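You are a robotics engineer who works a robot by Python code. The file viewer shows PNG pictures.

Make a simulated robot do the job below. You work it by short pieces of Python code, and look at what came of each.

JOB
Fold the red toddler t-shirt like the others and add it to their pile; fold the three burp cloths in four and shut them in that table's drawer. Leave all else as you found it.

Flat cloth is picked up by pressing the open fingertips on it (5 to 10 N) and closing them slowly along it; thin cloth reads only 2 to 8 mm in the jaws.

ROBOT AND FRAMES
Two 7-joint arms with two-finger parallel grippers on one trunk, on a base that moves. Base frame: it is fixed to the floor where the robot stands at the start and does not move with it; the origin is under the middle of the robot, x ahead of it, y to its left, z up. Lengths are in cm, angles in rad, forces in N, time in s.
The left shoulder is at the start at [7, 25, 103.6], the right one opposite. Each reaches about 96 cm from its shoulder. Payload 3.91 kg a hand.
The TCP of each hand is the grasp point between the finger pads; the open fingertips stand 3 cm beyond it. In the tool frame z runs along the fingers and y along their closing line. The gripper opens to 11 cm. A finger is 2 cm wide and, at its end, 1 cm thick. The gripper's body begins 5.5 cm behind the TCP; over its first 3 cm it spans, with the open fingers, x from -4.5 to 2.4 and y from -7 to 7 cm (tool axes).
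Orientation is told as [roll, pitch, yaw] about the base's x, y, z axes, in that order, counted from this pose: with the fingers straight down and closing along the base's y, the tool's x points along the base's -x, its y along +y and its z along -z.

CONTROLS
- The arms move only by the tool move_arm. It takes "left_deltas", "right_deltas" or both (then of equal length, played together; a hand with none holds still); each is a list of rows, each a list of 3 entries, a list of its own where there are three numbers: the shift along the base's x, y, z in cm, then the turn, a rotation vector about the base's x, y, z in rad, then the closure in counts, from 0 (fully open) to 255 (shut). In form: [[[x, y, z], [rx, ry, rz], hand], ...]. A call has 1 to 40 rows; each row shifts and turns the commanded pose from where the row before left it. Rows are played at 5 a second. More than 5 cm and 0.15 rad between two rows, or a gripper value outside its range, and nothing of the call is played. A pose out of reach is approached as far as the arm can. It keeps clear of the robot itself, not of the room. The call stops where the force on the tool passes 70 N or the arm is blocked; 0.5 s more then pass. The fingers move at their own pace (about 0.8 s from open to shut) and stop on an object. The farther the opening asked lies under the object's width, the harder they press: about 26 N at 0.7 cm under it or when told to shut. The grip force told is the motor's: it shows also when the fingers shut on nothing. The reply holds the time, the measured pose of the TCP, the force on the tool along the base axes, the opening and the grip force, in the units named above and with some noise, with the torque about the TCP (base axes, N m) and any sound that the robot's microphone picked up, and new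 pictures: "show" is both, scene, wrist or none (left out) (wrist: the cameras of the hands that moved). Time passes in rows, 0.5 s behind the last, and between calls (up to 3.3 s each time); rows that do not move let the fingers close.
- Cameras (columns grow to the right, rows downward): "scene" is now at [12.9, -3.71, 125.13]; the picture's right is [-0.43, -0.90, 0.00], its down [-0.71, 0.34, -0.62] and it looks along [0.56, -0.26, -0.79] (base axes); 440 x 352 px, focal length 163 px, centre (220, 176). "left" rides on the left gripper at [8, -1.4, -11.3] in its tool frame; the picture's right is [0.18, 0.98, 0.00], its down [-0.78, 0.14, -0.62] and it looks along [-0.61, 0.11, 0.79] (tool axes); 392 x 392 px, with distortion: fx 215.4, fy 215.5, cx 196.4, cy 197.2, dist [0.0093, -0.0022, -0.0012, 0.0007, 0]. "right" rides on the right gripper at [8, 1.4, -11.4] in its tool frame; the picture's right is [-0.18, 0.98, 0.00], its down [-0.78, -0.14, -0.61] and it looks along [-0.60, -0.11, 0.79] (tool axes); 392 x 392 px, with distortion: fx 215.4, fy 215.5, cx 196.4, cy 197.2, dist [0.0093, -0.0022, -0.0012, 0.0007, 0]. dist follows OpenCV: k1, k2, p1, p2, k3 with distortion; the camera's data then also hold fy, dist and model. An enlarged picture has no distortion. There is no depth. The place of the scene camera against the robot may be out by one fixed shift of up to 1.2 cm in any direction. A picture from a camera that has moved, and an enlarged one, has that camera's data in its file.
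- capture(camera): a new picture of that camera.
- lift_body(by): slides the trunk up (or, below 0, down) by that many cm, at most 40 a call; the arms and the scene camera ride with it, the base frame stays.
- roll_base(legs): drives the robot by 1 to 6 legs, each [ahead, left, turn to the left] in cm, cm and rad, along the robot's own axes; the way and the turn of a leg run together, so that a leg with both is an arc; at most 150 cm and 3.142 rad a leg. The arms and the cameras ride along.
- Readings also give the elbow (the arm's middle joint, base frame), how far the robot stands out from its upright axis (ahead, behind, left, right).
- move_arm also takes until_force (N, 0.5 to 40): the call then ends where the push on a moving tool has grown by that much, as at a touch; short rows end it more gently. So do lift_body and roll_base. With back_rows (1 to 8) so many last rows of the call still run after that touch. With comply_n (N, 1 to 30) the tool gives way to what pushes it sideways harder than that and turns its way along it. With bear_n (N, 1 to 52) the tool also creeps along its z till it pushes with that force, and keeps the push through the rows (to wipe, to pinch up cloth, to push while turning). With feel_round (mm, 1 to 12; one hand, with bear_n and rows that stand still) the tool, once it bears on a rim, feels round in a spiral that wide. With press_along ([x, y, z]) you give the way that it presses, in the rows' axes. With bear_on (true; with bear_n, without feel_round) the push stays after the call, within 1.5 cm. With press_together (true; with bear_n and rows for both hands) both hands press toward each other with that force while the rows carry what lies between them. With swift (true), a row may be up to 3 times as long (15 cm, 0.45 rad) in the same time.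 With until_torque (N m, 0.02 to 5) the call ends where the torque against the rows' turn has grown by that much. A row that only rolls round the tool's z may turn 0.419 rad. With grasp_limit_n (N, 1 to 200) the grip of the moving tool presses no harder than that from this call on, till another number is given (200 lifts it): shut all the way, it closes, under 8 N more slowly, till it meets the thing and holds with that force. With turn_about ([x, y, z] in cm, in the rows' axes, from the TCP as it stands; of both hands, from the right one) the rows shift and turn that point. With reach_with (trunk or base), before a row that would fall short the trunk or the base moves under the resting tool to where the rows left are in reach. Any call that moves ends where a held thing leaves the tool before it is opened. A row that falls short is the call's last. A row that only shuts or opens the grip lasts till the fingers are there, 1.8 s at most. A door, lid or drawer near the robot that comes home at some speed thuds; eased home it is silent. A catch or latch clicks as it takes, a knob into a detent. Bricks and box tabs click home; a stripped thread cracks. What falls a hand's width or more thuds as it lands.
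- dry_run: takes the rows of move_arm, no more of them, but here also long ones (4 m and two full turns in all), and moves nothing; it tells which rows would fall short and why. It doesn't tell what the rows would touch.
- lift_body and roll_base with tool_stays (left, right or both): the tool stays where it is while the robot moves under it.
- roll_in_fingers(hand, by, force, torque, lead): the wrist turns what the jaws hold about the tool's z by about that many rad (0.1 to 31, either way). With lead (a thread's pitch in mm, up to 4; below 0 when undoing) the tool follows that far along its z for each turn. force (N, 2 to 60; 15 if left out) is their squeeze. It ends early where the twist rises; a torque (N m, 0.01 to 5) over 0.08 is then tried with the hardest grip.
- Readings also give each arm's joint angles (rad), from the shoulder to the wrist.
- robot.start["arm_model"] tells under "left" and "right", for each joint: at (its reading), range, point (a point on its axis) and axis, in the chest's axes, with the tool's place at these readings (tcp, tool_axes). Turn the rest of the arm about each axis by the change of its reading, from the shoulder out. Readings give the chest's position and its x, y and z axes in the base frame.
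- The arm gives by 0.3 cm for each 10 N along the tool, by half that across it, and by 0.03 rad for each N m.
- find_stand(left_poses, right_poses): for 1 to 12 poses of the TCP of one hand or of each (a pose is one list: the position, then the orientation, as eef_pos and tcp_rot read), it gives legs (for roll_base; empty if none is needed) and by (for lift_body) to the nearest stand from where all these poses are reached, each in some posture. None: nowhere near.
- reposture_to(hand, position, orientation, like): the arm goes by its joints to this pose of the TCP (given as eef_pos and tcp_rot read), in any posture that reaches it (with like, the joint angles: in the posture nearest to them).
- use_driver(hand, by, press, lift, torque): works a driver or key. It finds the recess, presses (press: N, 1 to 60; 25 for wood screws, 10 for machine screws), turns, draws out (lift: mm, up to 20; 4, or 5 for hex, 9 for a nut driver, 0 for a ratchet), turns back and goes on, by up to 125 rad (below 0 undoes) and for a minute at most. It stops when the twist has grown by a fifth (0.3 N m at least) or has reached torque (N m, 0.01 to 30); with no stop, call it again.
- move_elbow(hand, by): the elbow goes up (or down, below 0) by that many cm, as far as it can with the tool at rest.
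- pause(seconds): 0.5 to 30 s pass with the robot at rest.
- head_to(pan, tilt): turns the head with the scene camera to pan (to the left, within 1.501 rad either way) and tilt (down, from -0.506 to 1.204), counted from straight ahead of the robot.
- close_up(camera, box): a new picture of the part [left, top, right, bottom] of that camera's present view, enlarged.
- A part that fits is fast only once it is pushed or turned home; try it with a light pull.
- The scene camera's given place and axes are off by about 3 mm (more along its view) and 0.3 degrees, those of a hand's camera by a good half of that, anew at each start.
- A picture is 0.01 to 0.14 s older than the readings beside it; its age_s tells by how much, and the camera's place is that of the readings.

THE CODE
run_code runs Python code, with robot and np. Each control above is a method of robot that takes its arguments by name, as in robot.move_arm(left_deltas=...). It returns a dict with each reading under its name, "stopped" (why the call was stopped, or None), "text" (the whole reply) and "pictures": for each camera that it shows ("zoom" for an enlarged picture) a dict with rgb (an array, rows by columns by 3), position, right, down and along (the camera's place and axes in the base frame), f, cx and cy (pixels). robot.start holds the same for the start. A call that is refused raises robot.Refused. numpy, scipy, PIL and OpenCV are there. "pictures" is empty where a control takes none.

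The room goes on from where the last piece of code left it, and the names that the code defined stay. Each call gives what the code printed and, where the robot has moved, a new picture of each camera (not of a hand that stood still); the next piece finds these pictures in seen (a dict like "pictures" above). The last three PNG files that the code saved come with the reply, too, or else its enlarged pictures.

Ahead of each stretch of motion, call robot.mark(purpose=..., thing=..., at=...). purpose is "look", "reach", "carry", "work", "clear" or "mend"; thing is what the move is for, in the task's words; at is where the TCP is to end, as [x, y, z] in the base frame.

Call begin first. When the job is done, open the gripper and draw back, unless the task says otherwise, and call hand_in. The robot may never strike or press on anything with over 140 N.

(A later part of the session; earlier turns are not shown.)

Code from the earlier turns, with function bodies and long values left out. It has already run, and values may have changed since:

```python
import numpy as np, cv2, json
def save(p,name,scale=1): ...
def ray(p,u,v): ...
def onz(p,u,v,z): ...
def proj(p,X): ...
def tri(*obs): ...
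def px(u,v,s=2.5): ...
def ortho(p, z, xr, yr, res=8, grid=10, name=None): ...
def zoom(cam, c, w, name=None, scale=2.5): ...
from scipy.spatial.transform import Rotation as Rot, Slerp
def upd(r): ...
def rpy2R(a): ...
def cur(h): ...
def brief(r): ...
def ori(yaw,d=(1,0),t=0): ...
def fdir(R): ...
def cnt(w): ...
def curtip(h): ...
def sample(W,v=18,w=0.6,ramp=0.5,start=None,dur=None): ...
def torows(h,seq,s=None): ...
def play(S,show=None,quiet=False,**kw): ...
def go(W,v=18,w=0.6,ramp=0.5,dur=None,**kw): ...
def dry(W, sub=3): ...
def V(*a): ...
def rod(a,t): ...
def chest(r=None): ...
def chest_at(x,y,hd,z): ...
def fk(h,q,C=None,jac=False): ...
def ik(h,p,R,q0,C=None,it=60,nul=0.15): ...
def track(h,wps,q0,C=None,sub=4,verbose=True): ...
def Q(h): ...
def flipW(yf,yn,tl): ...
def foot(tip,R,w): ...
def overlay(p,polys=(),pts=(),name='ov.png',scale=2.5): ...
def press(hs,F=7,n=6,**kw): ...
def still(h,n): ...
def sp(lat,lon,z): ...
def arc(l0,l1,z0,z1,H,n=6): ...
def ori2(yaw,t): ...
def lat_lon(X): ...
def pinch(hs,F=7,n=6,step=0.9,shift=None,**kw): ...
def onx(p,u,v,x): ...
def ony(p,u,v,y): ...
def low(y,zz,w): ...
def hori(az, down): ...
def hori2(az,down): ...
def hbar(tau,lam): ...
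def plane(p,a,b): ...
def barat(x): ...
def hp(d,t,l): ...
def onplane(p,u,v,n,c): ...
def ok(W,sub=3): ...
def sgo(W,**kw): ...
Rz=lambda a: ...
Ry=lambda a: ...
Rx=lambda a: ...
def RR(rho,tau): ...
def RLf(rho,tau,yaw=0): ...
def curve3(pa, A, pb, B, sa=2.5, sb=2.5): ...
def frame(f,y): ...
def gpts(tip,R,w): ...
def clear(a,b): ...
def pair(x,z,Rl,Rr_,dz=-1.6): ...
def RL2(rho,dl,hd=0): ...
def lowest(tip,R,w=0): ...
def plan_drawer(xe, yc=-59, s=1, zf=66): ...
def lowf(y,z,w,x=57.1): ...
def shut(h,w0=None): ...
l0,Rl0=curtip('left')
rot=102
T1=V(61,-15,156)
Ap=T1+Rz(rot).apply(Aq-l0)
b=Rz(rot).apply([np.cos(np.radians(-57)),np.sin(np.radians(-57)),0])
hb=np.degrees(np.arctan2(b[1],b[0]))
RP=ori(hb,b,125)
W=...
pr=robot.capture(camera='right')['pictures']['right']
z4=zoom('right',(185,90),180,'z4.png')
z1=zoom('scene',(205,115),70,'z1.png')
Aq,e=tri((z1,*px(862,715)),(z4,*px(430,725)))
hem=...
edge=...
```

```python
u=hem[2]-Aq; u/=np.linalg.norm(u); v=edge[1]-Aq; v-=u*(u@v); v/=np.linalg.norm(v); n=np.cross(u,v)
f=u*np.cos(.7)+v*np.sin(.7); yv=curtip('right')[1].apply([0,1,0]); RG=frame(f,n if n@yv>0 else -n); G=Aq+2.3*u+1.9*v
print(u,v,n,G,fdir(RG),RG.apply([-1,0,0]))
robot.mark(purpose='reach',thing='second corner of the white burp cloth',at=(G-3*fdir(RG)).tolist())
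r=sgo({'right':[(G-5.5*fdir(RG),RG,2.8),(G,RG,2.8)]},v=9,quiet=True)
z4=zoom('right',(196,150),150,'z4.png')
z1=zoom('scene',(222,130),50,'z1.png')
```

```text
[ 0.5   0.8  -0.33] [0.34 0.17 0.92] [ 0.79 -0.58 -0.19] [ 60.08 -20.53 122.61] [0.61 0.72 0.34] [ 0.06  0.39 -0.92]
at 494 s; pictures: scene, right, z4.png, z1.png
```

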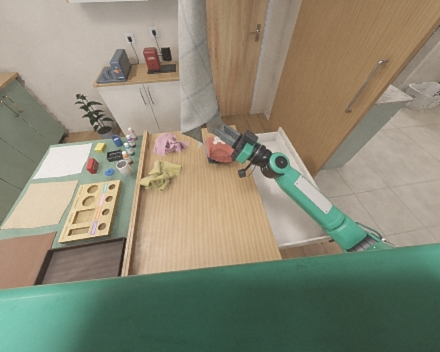

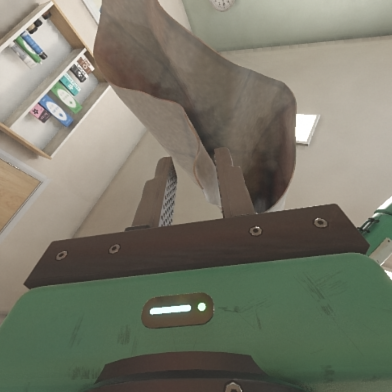

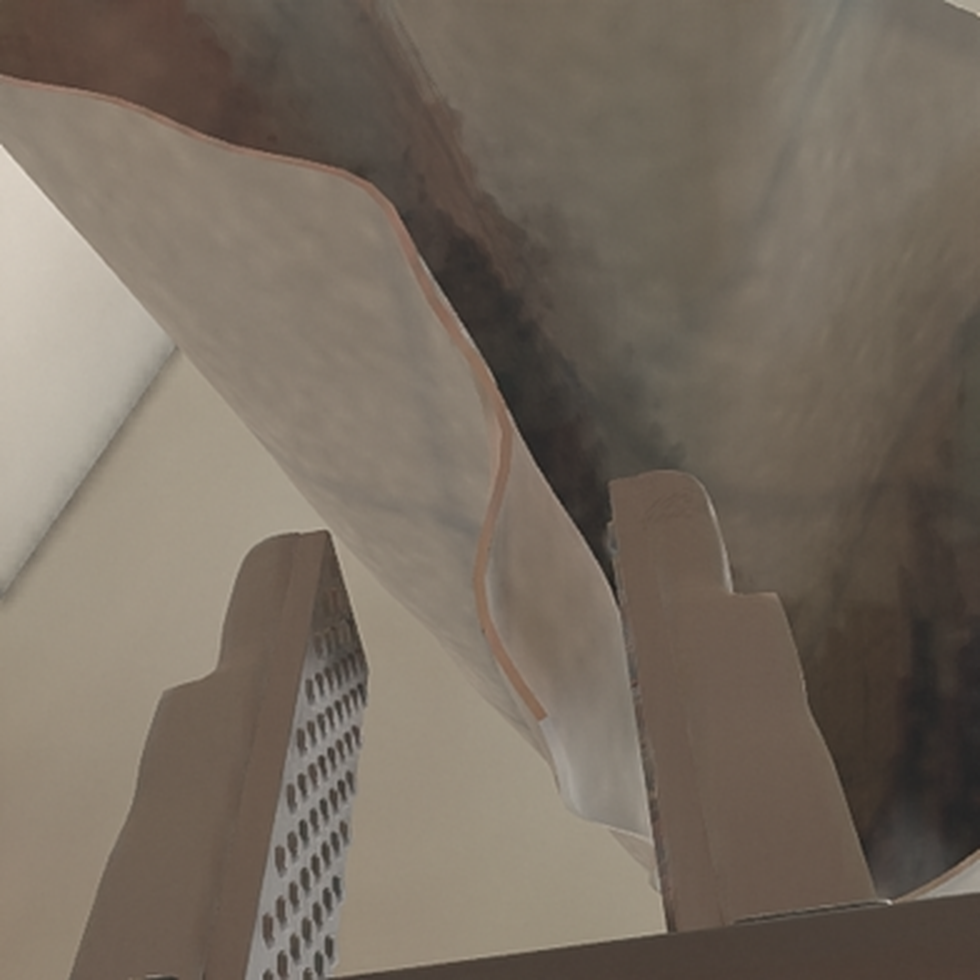

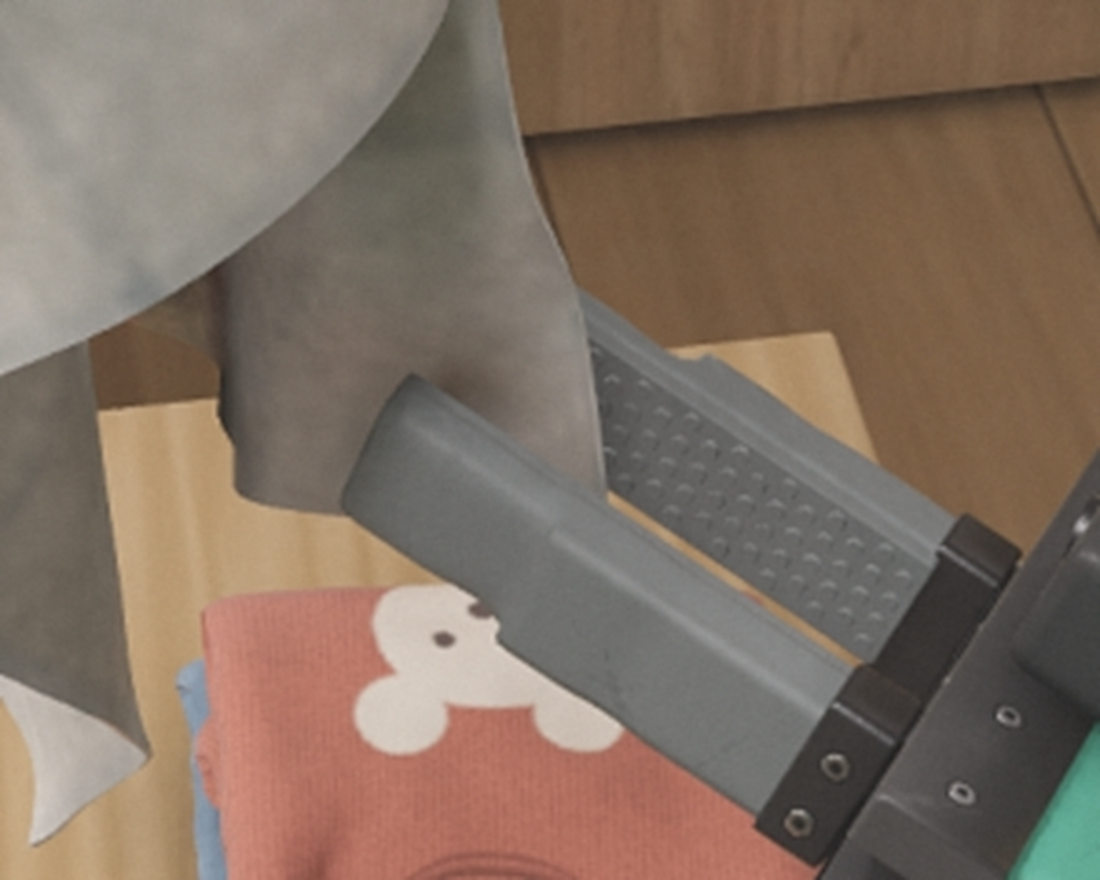

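```python
r=shut('right')
W={'left':[(V(59,-10,149),Rz(65)*Rl0,0),(V(55,-4.5,134),Rz(22)*ori(90,(0,-1),52),0),(V(52,-1.8,113),ori(90,(0,-1),66),0)],
   'right':[(V(56,-28,122),ori(62,(.5,.87),98),0),(V(53,-34,118),ori(80,(.17,1),70),0),(V(52,-35.8,112.2),ori(90,(0,1),42),0)]}
for a,b in zip(W['left'],W['right']): print(np.linalg.norm(a[0]-b[0]).round(1),end=' ')
robot.mark(purpose='work',thing='spread the white burp cloth between the hands',at=[52,-37.8,114.4])
r=sgo(W,v=17,w=0.6)
z1=zoom('scene',(222,175),170,'z1.png')
pr=robot.capture(camera='right')['pictures']['right']; save(pr,'r.png',2)
pl=robot.capture(camera='left')['pictures']['left']; save(pl,'l.png',2)
```

```text
right w 0.21 gf 25.9
32.6 33.6 34.0 t 500.3 stopped None base [4.82, -9.91, -0.123] chest z 134.77
  left [52.05, 0.99, 114.26] [0.012, 1.15, 1.587] F [-0.1, 0.7, 0.9] w 0.18 gf 26.4 q [ 1.38  1.24 -1.73  2.18 -0.71  0.47 -1.27] elb [33.68, 49.51, 131.6]
  right [52.06, -37.72, 114.45] [-0.005, -0.737, 1.578] F [0.1, 0.6, -1.4] w 0.21 gf 25.8 q [ 0.78  1.01 -0.74  1.98  1.83 -1.37 -0.92] elb [21.59, -70.31, 119.91]
   ["left joints allow a turn about the tool's z of: [1.92, -5.061]", "right joints allow a turn about the tool's z of: [4.014, -2.094]"]
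at 501 s; pictures: scene, right, left, z1.png, r.png, l.png
```

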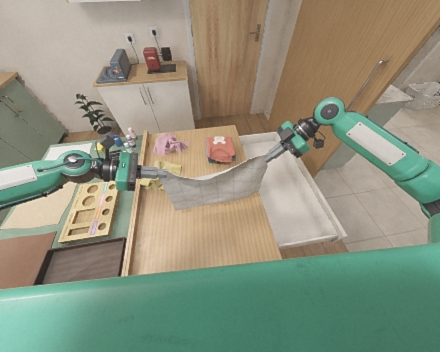

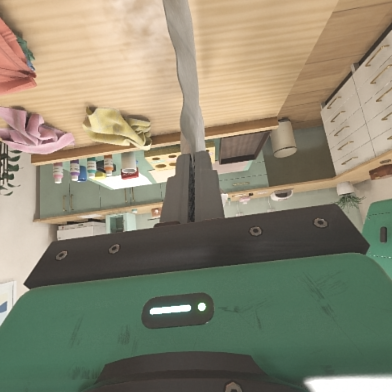

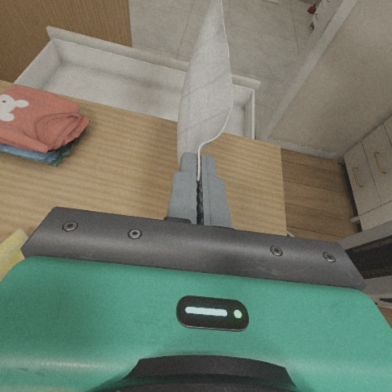

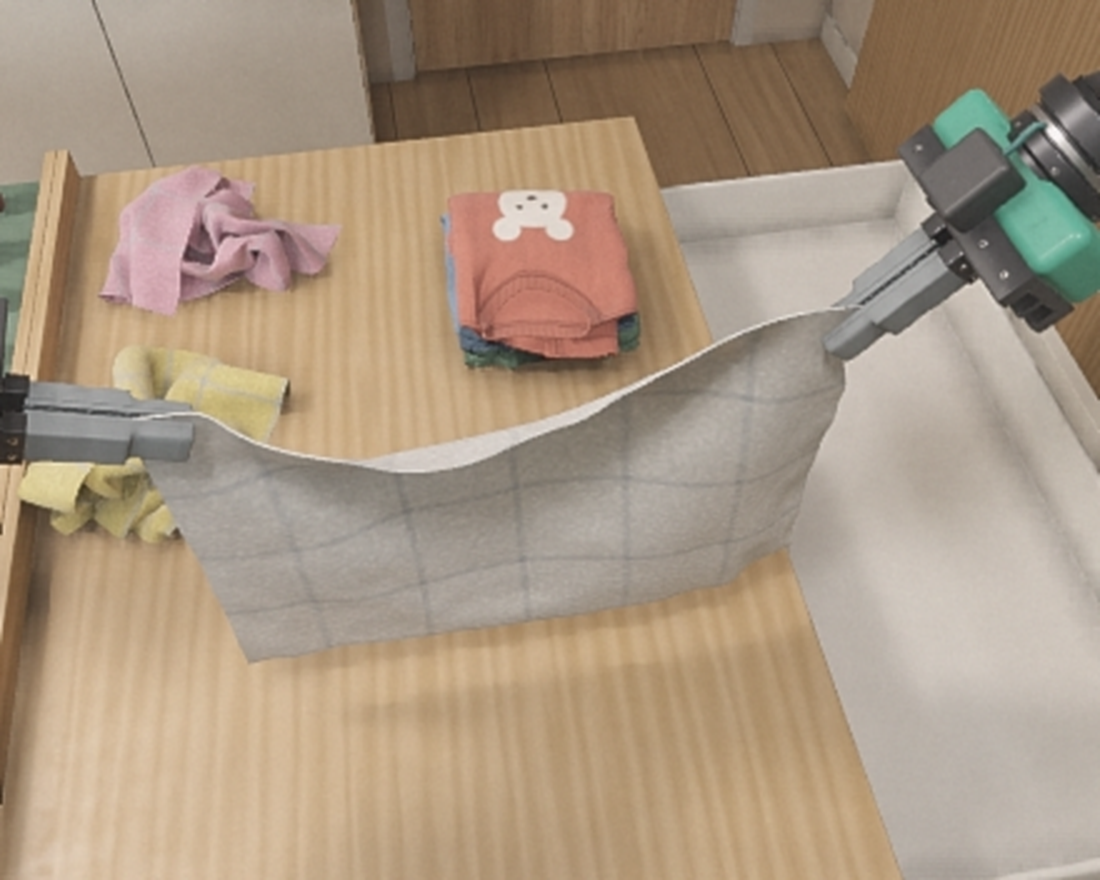

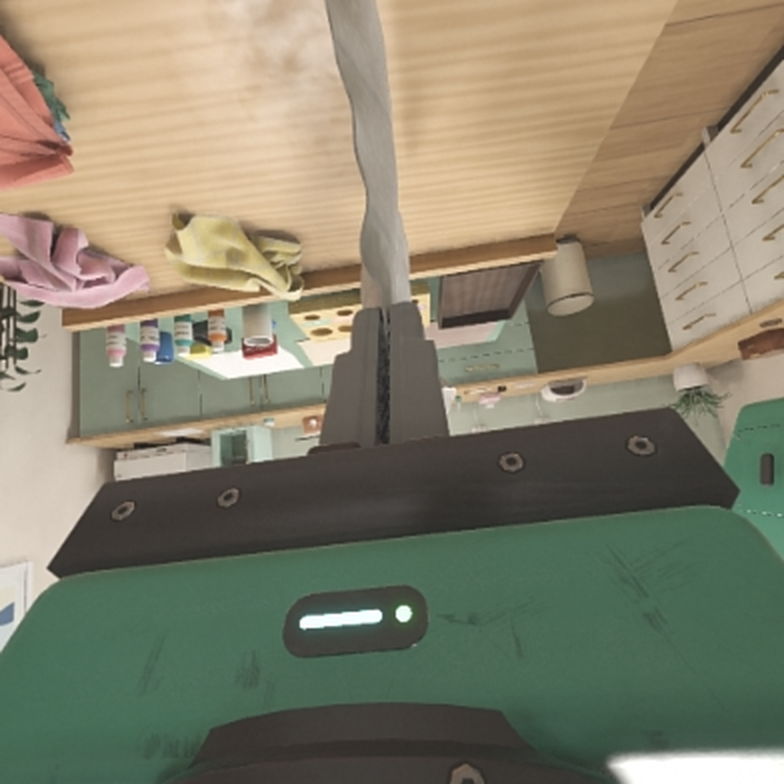

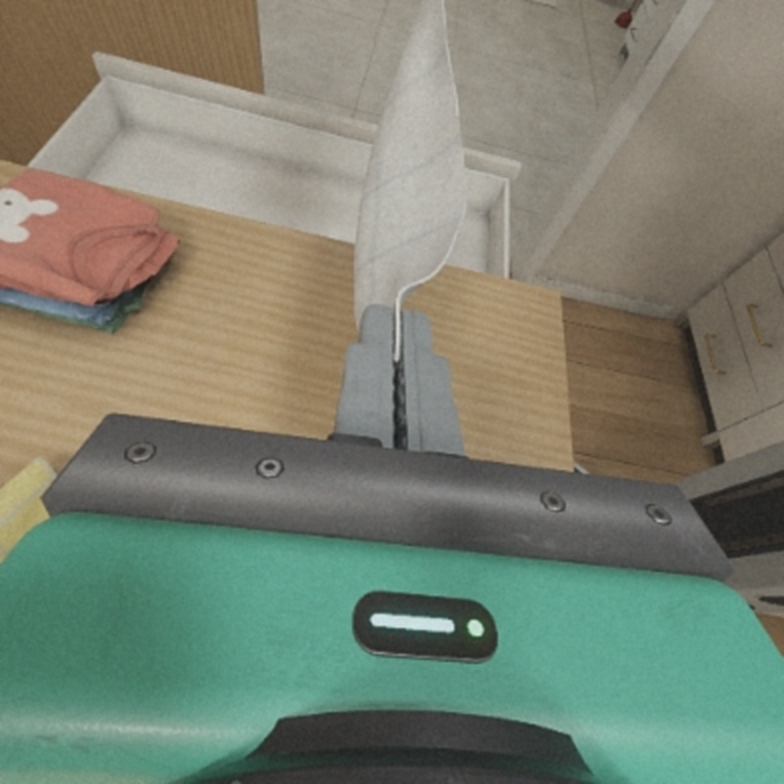

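```python
for uv in [(248,662),(330,648),(430,636),(530,618),(630,602),(728,582),(790,548)]:
    print(uv,onz(z1,*px(*uv),86.5).round(1), onx(z1,*px(*uv),52).round(1))
z2=zoom('scene',(255,190),40,'z2.png')
z3=zoom('scene',(185,200),40,'z3.png')
```

```text
(248, 662) [52.6  1.2 86.5] [52.   1.  87.6]
(330, 648) [52.4 -4.6 86.5] [52.  -4.7 87.3]
(430, 636) [ 51.7 -11.7  86.5] [ 52.  -11.7  86. ]
(530, 618) [ 51.6 -19.   86.5] [ 52.  -19.1  85.6]
(630, 602) [ 51.2 -26.4  86.5] [ 52.  -26.7  84.9]
(728, 582) [ 51.3 -33.9  86.5] [ 52.  -34.4  84.9]
(790, 548) [ 53.  -39.4  86.5] [ 52.  -38.6  88.5]
at 501 s; pictures: z2.png, z3.png
```

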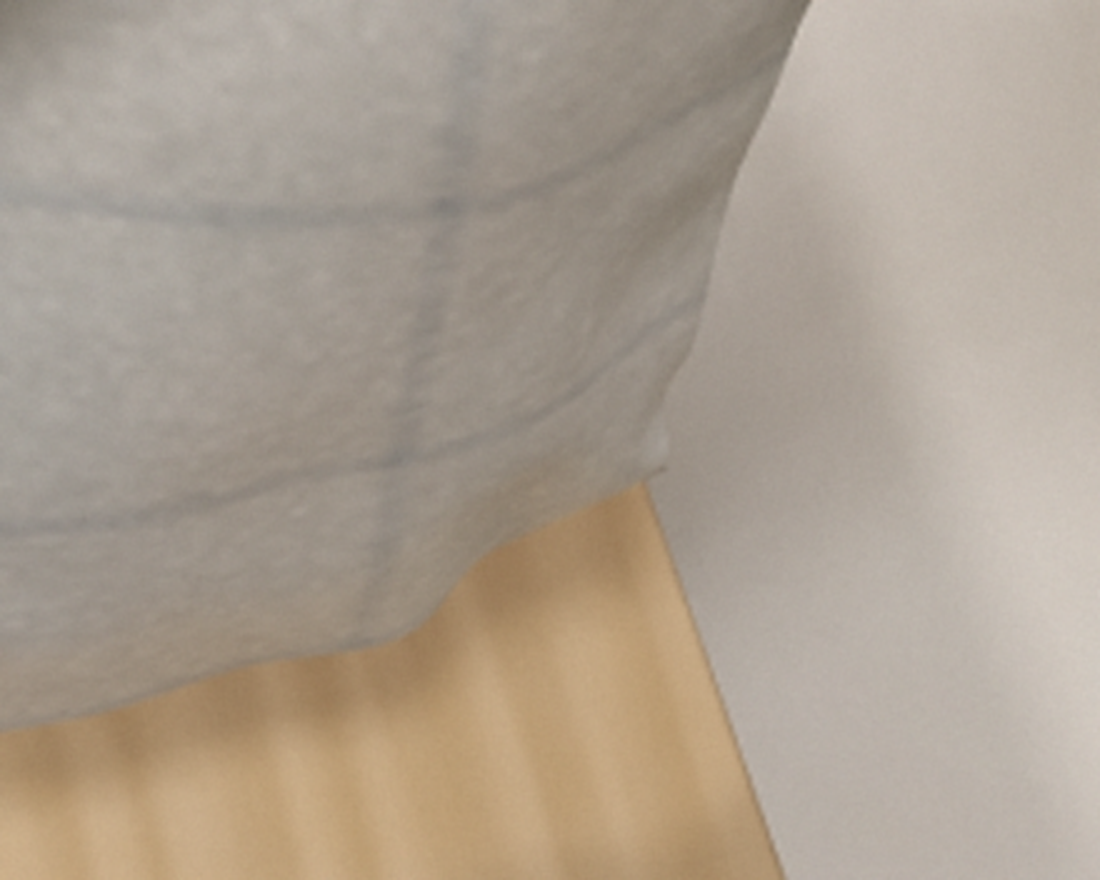

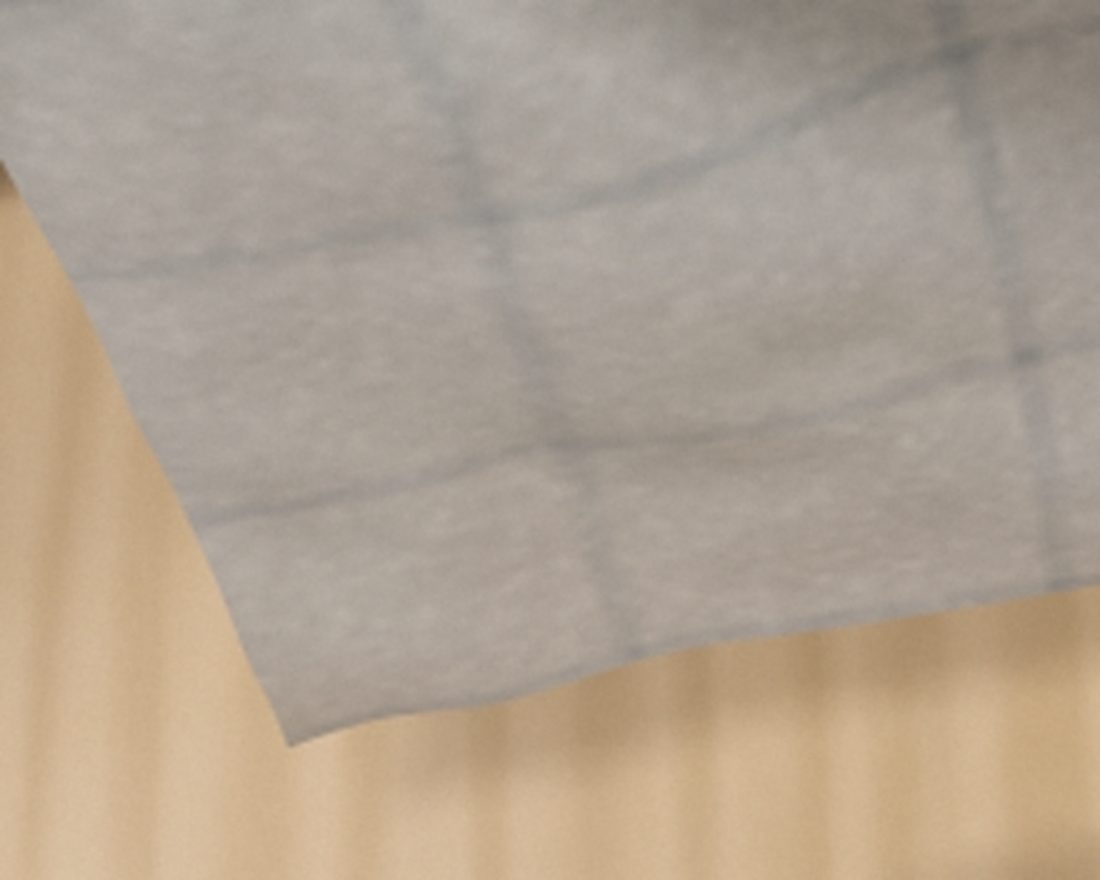

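```python
yl,yr=-0.6,-36.3
def pair(x,z,Rl,Rr_,dz=-0.8): return (V(x,yl,z),Rl,0),(V(x,yr,z+dz),Rr_,0)
RL0=ori(90,(0,-1),66); RR0=ori(90,(0,1),42)
RLe=ori(157,(-.39,-.92),45); RRe=ori(50,(-.77,.64),42)
def sl(A,B,t): return Slerp([0,1],Rot.concatenate([A,B]))(t)
L=[pair(59,112,RL0,RR0),pair(65,109,Ry(-8)*RL0,Ry(-8)*RR0),pair(60,105,Ry(-12)*RL0,Ry(-12)*RR0),pair(52,100,Ry(-15)*RL0,Ry(-15)*RR0),pair(45,95,Ry(-12)*RL0,Ry(-12)*RR0)]
L2=[pair(49,92,sl(RL0,RLe,.25),sl(RR0,RRe,.25)),pair(55,88,sl(RL0,RLe,.65),sl(RR0,RRe,.65)),pair(60,82.5,RLe,RRe,-.3)]
print(fdir(L[-1][1][1]),ok({'left':[a for a,b in L+L2],'right':[b for a,b in L+L2]},sub=5))
W={'left':[a for a,b in L],'right':[b for a,b in L]}
robot.mark(purpose='work',thing='fold the white burp cloth in half',at=[45,-38.3,96.4])
r=sgo(W,v=13,w=0.6)
z1=zoom('scene',(218,195),130,'z1.png')
ortho(z1,80.2,(35,75),(-45,10),res=18,grid=5,name='o.png')
pr=robot.capture(camera='right')['pictures']['right']; save(pr,'r.png',2)
```

```text
[ 0.15  0.67 -0.73] True
t 504.9 stopped None base [4.82, -9.91, -0.123] chest z 134.89
  left [44.7, 2.15, 96.15] [-0.487, 1.103, 1.121] F [-0.4, -0.6, 0.9] w 0.18 gf 26.0 q [ 0.69  1.19 -1.54  2.09 -0.54  0.26 -2.12] elb [29.89, 49.1, 122.02]
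  right [44.5, -38.29, 96.38] [-0.279, -0.712, 1.756] F [0.7, 1.8, -1.6] w 0.18 gf 25.7 q [ 0.3   1.13 -0.79  2.05  1.6  -0.87 -1.28] elb [11.4, -71.48, 117.81]
   ["left joints allow a turn about the tool's z of: [1.396, -6.283]", "right joints allow a turn about the tool's z of: [4.189, -1.745]"]
at 505 s; pictures: scene, right, left, z1.png, o.png, r.png
```

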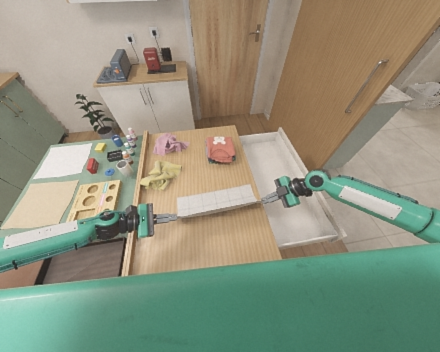

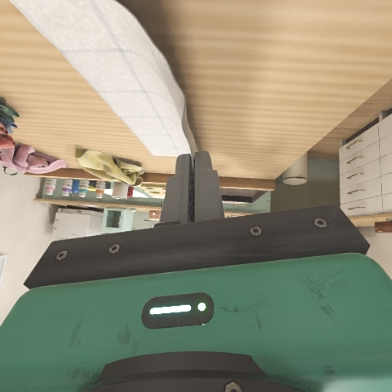

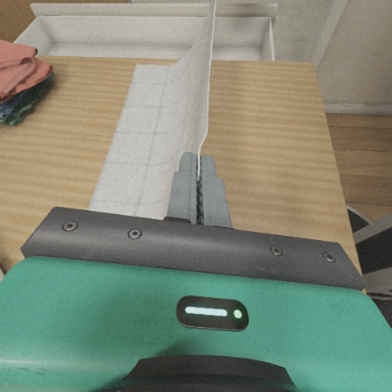

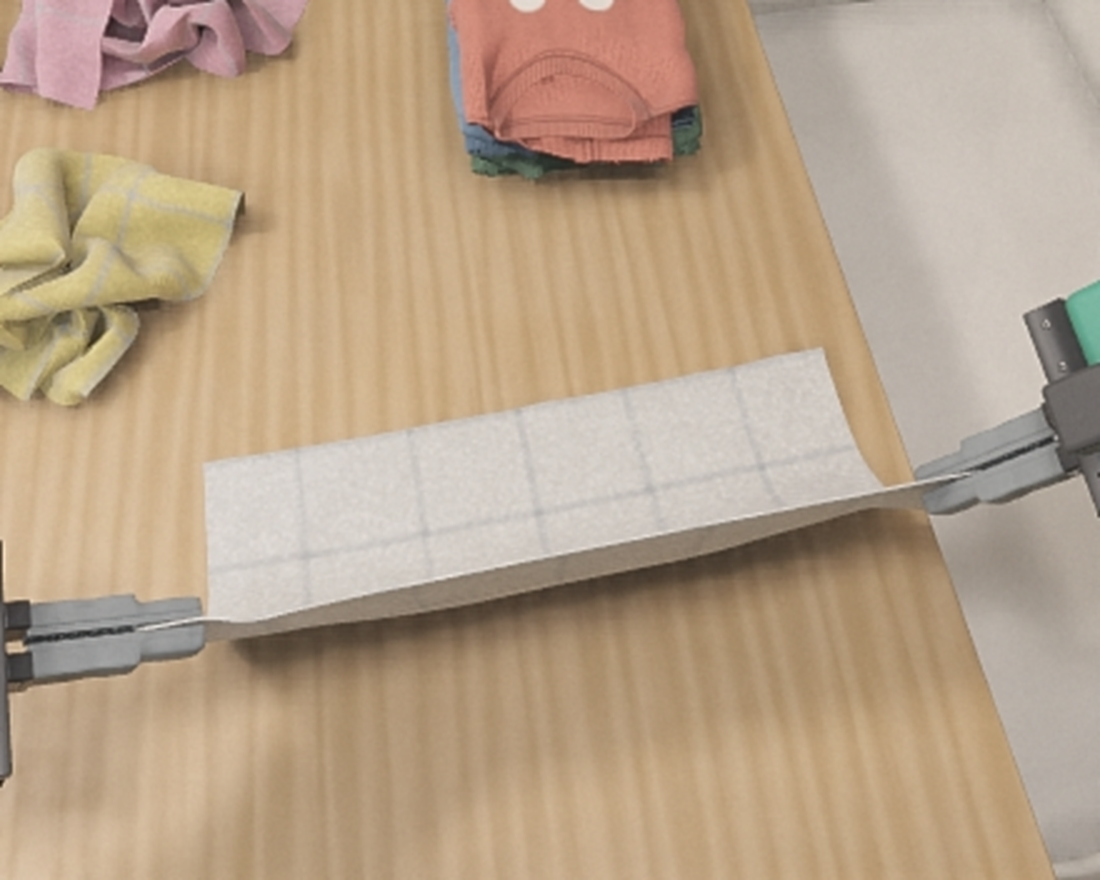

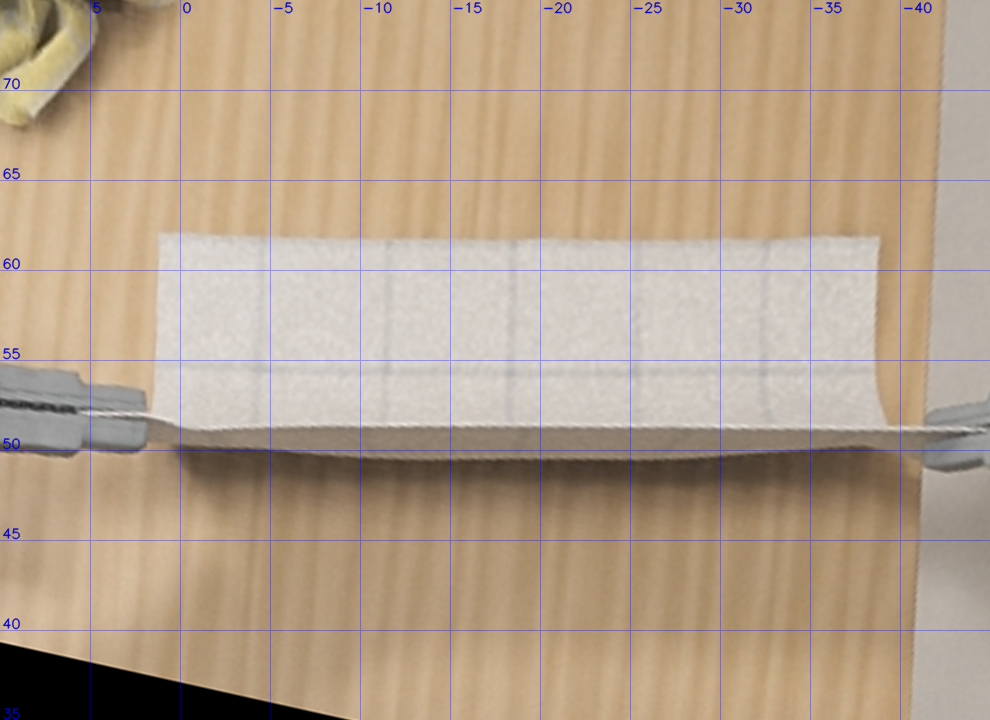

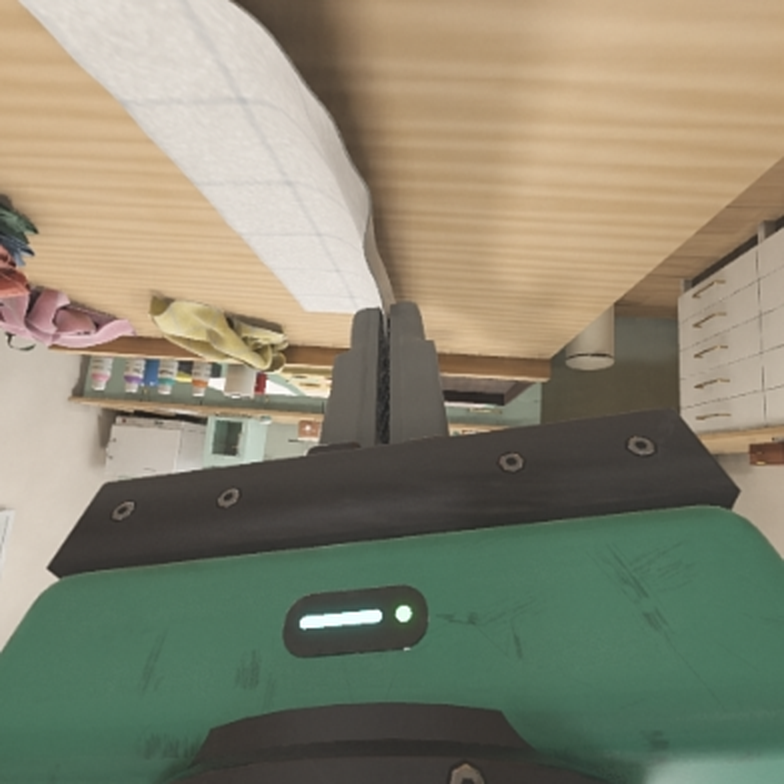

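```python
W={'left':[(V(49,-.7,92),sl(RL0,RLe,.2),0),(V(55,-.8,87.8),sl(RL0,RLe,.62),0),(V(60.0,-.9,82.0),RLe,0)],
   'right':[(V(48.8,-36.3,91.2),sl(RR0,RRe,.2),0),(V(54.4,-36.4,87.2),sl(RR0,RRe,.62),0),(V(59.2,-36.4,81.8),RRe,0)]}
robot.mark(purpose='work',thing='fold the white burp cloth in half',at=[60.7,-37.7,84])
r=sgo(W,v=10,w=0.55)
z1=zoom('scene',(218,195),130,'z1.png')
ortho(z1,80.4,(35,75),(-45,10),res=18,grid=5,name='o.png');
```

```text
t 509.8 stopped None base [4.82, -9.91, -0.123] chest z 134.89
  left [60.88, 1.02, 84.12] [0.785, 0.003, 2.739] F [-0.3, -0.1, 0.6] w 0.18 gf 26.5 q [ 1.31  0.62 -2.22  1.34 -0.4   0.7  -0.44] elb [49.2, 32.4, 125.11]
  right [60.77, -37.77, 83.98] [0.737, 0.008, 0.871] F [-1.5, 2.2, -1.1] w 0.21 gf 26.0 q [ 0.87  0.4  -1.12  0.83  1.58 -1.7  -0.68] elb [36.19, -52.8, 111.39]
   ["left joints allow a turn about the tool's z of: [2.967, -3.665]", "right joints allow a turn about the tool's z of: [3.665, -2.269]"]
at 510 s; pictures: scene, right, left, z1.png, o.png
```

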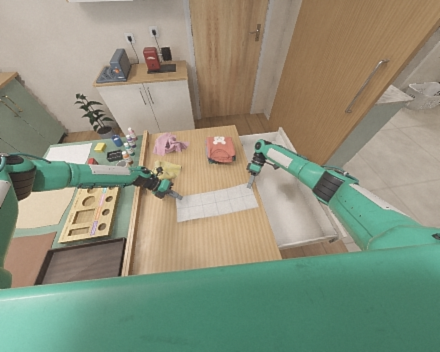

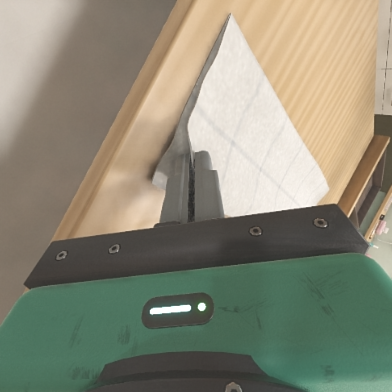

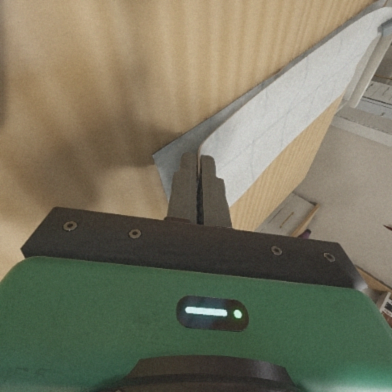

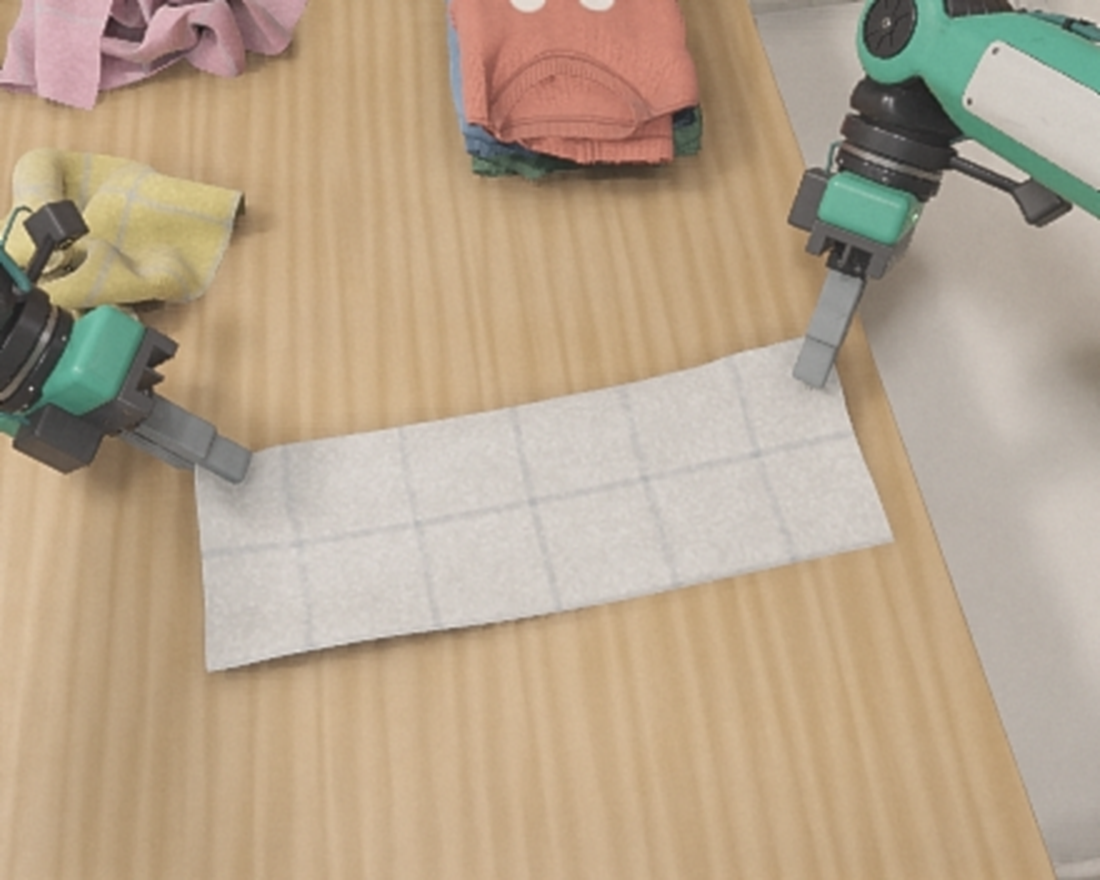

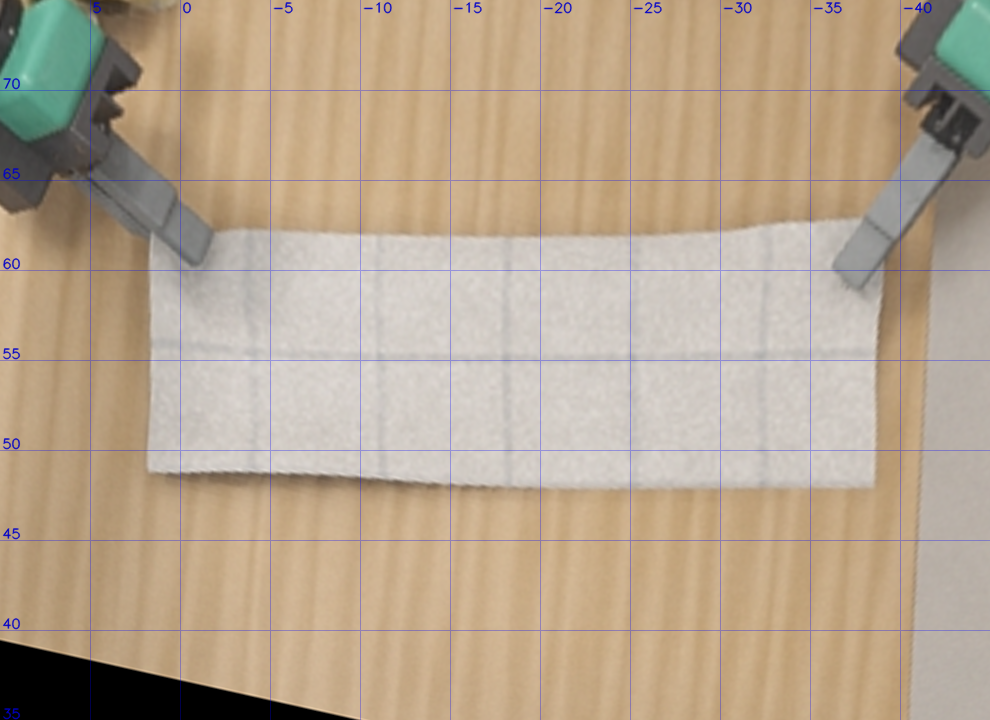

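```python
l0,r0=curtip('left'),curtip('right')
robot.mark(purpose='clear',thing='white burp cloth, first fold',at=[54,-18.5,93])
r=go({'left':[(l0[0]+V(0,0,.2),None,1.8)],'right':[(r0[0]+V(0,0,.2),None,1.8)]},dur=0.6,quiet=True)
W={'left':[(l0[0]-4.2*fdir(RLe)+V(0,0,-.3),None,2.0),(V(62,5,91),ori(135,(-.2,-1),42),3),(V(60,7,97),ori(95,(0,-1),40),3)],
   'right':[(r0[0]-4.4*fdir(RRe)+V(0,0,-.3),None,2.0),(V(60,-33,90),ori(28,(-.6,.8),22),6),(V(54.2,-18.5,90),ori(0),10)]}
r=sgo(W,v=15,w=0.65)
z1=zoom('scene',(218,195),130,'z1.png')
ortho(z1,80.4,(35,75),(-45,10),res=18,grid=5,name='o.png')
pr=robot.capture(camera='right')['pictures']['right']; save(pr,'r.png',2)
```

```text
t 514.8 stopped None base [4.82, -9.9, -0.123] chest z 134.79
  left [59.9, 8.89, 99.39] [0.072, 0.698, 1.686] F [-0.4, 0.4, 1.0] w 2.88 gf 0.0 q [ 1.6   1.05 -2.18  1.85 -0.94  0.54 -1.12] elb [40.08, 45.4, 134.28]
  right [54.21, -18.48, 92.96] [-0.004, 0.002, 0.002] F [-0.4, 0.5, 0.3] w 9.87 gf 0.0 q [ 0.86  0.36 -1.29  1.73  0.92 -1.66  1.12] elb [36.4, -51.1, 110.42]
   ["left joints allow a turn about the tool's z of: [1.92, -4.538]", "right joints allow a turn about the tool's z of: [2.443, -4.363]"]
at 515 s; pictures: scene, right, left, z1.png, o.png, r.png
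```

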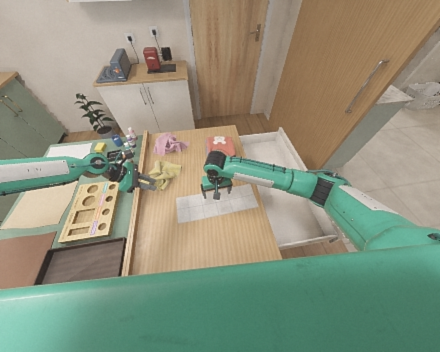

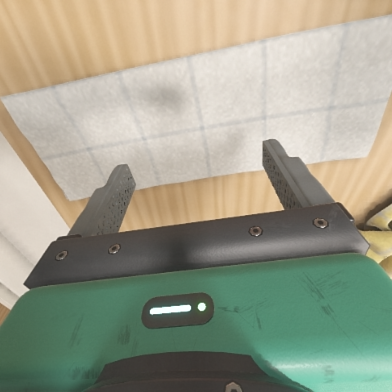

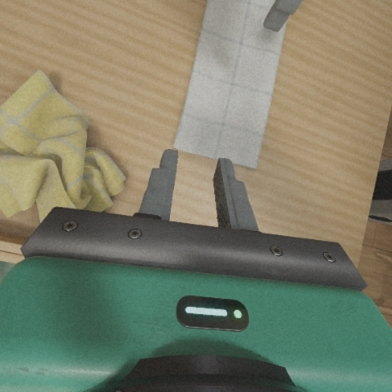

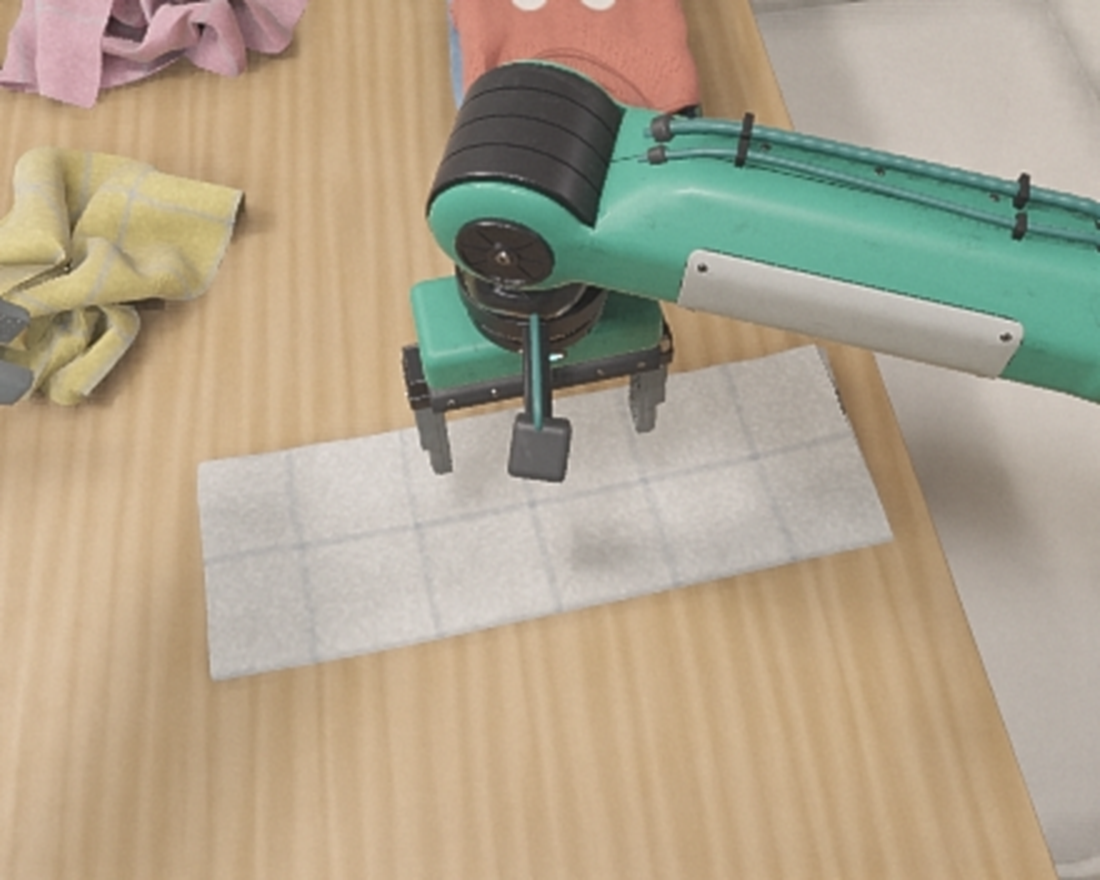

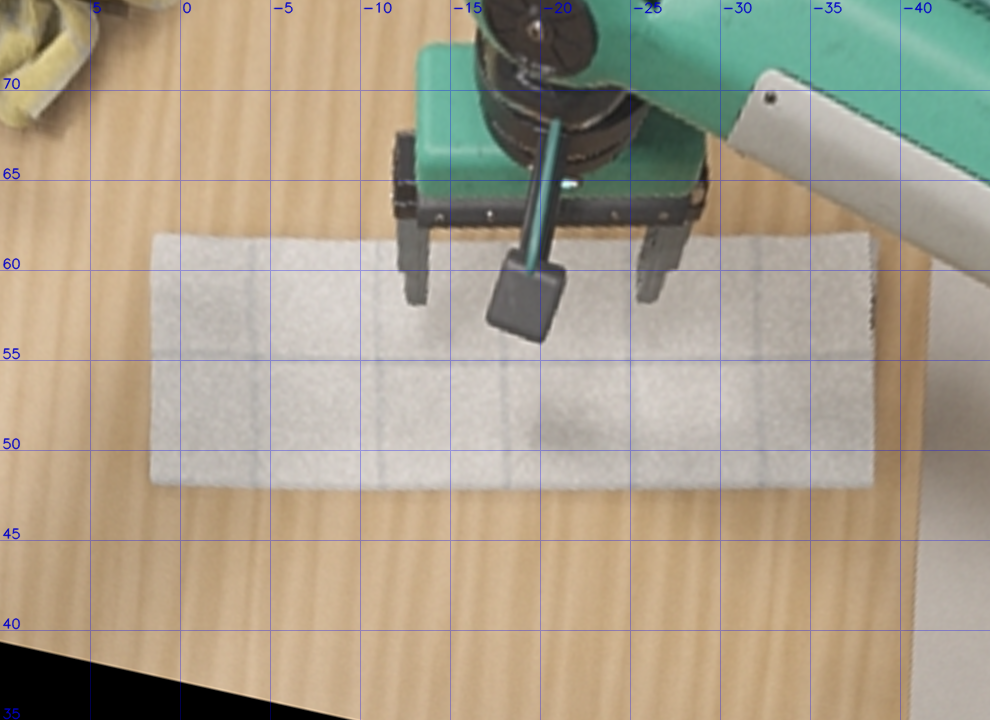

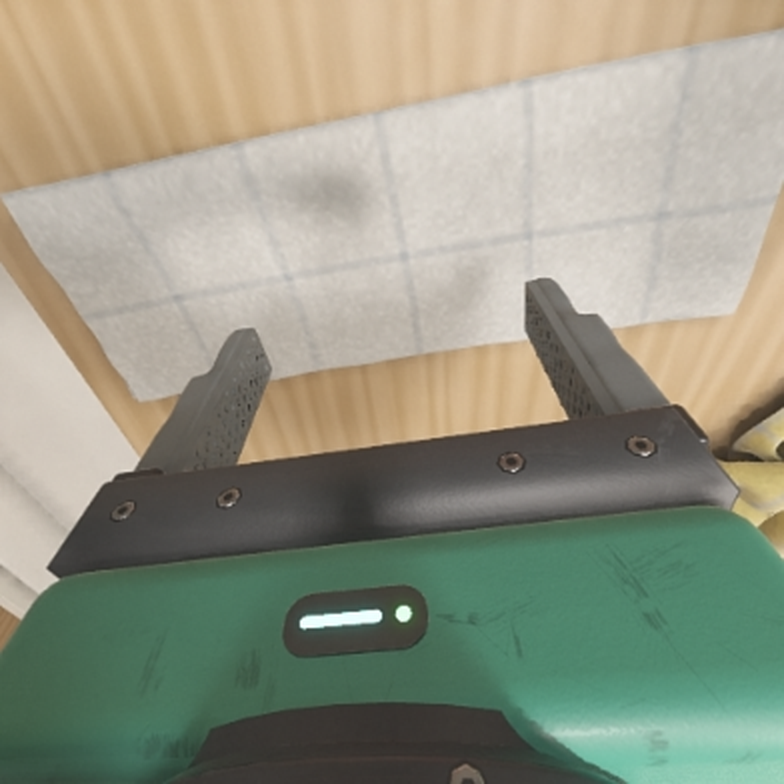

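```python
P={k:onz(pr,*px(*uv,2),80.4).round(2) for k,uv in dict(nr=(2,196),mr=(80,318),fr=(138,401),fl=(735,314),ml=(772,201),cn=(378,115),cm=(406,256)).items()}; print(P)
yc=(P['mr'][1]+P['ml'][1])/2; print(yc)
robot.mark(purpose='reach',thing='middle of the white burp cloth',at=[54.3,yc,83.4])
r=sgo({'right':[(V(54.3,yc,84),ori(0),10),(V(54.3,yc,81.0),ori(0),10)]},v=12,quiet=True)
r=pinch(['right'],F=9,step=0.8)
z1=zoom('scene',(218,200),90,'z1.png')
pl=robot.capture(camera='left')['pictures']['left']
z3=zoom('left',(235,85),170,'z3.png')
pr=robot.capture(camera='right')['pictures']['right']; save(pr,'r.png',2)
```

```text
{'nr': array([ 48.31, -38.01,  80.4 ]), 'mr': array([ 55.34, -38.37,  80.4 ]), 'fr': array([ 62.  , -38.36,  80.4 ]), 'fl': array([62.05,  1.17, 80.4 ]), 'ml': array([55.5 ,  1.07, 80.4 ]), 'cn': array([ 48.22, -18.17,  80.4 ]), 'cm': array([ 54.99, -17.92,  80.4 ])}
-18.65
press [('right', 83.28, [-2.2, -1.5, 9.9])] None
t 523.0 stopped None base [4.82, -9.91, -0.123] chest z 134.77
  left [59.94, 8.91, 99.34] [0.072, 0.698, 1.686] F [-0.2, 0.5, 0.8] w 2.88 gf 0.0 q [ 1.6   1.05 -2.18  1.84 -0.94  0.54 -1.12] elb [40.1, 45.4, 134.2]
  right [54.37, -18.59, 83.28] [0.0, 0.002, 0.004] F [-1.2, 0.8, 8.8] w 1.24 gf 25.4 q [ 0.76  0.33 -1.34  1.54  0.81 -1.48  1.03] elb [34.11, -49.58, 107.19]
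   ["right joints allow a turn about the tool's z of: [2.618, -4.363]"]
at 523 s; pictures: scene, right, z1.png, z3.png, r.png
```

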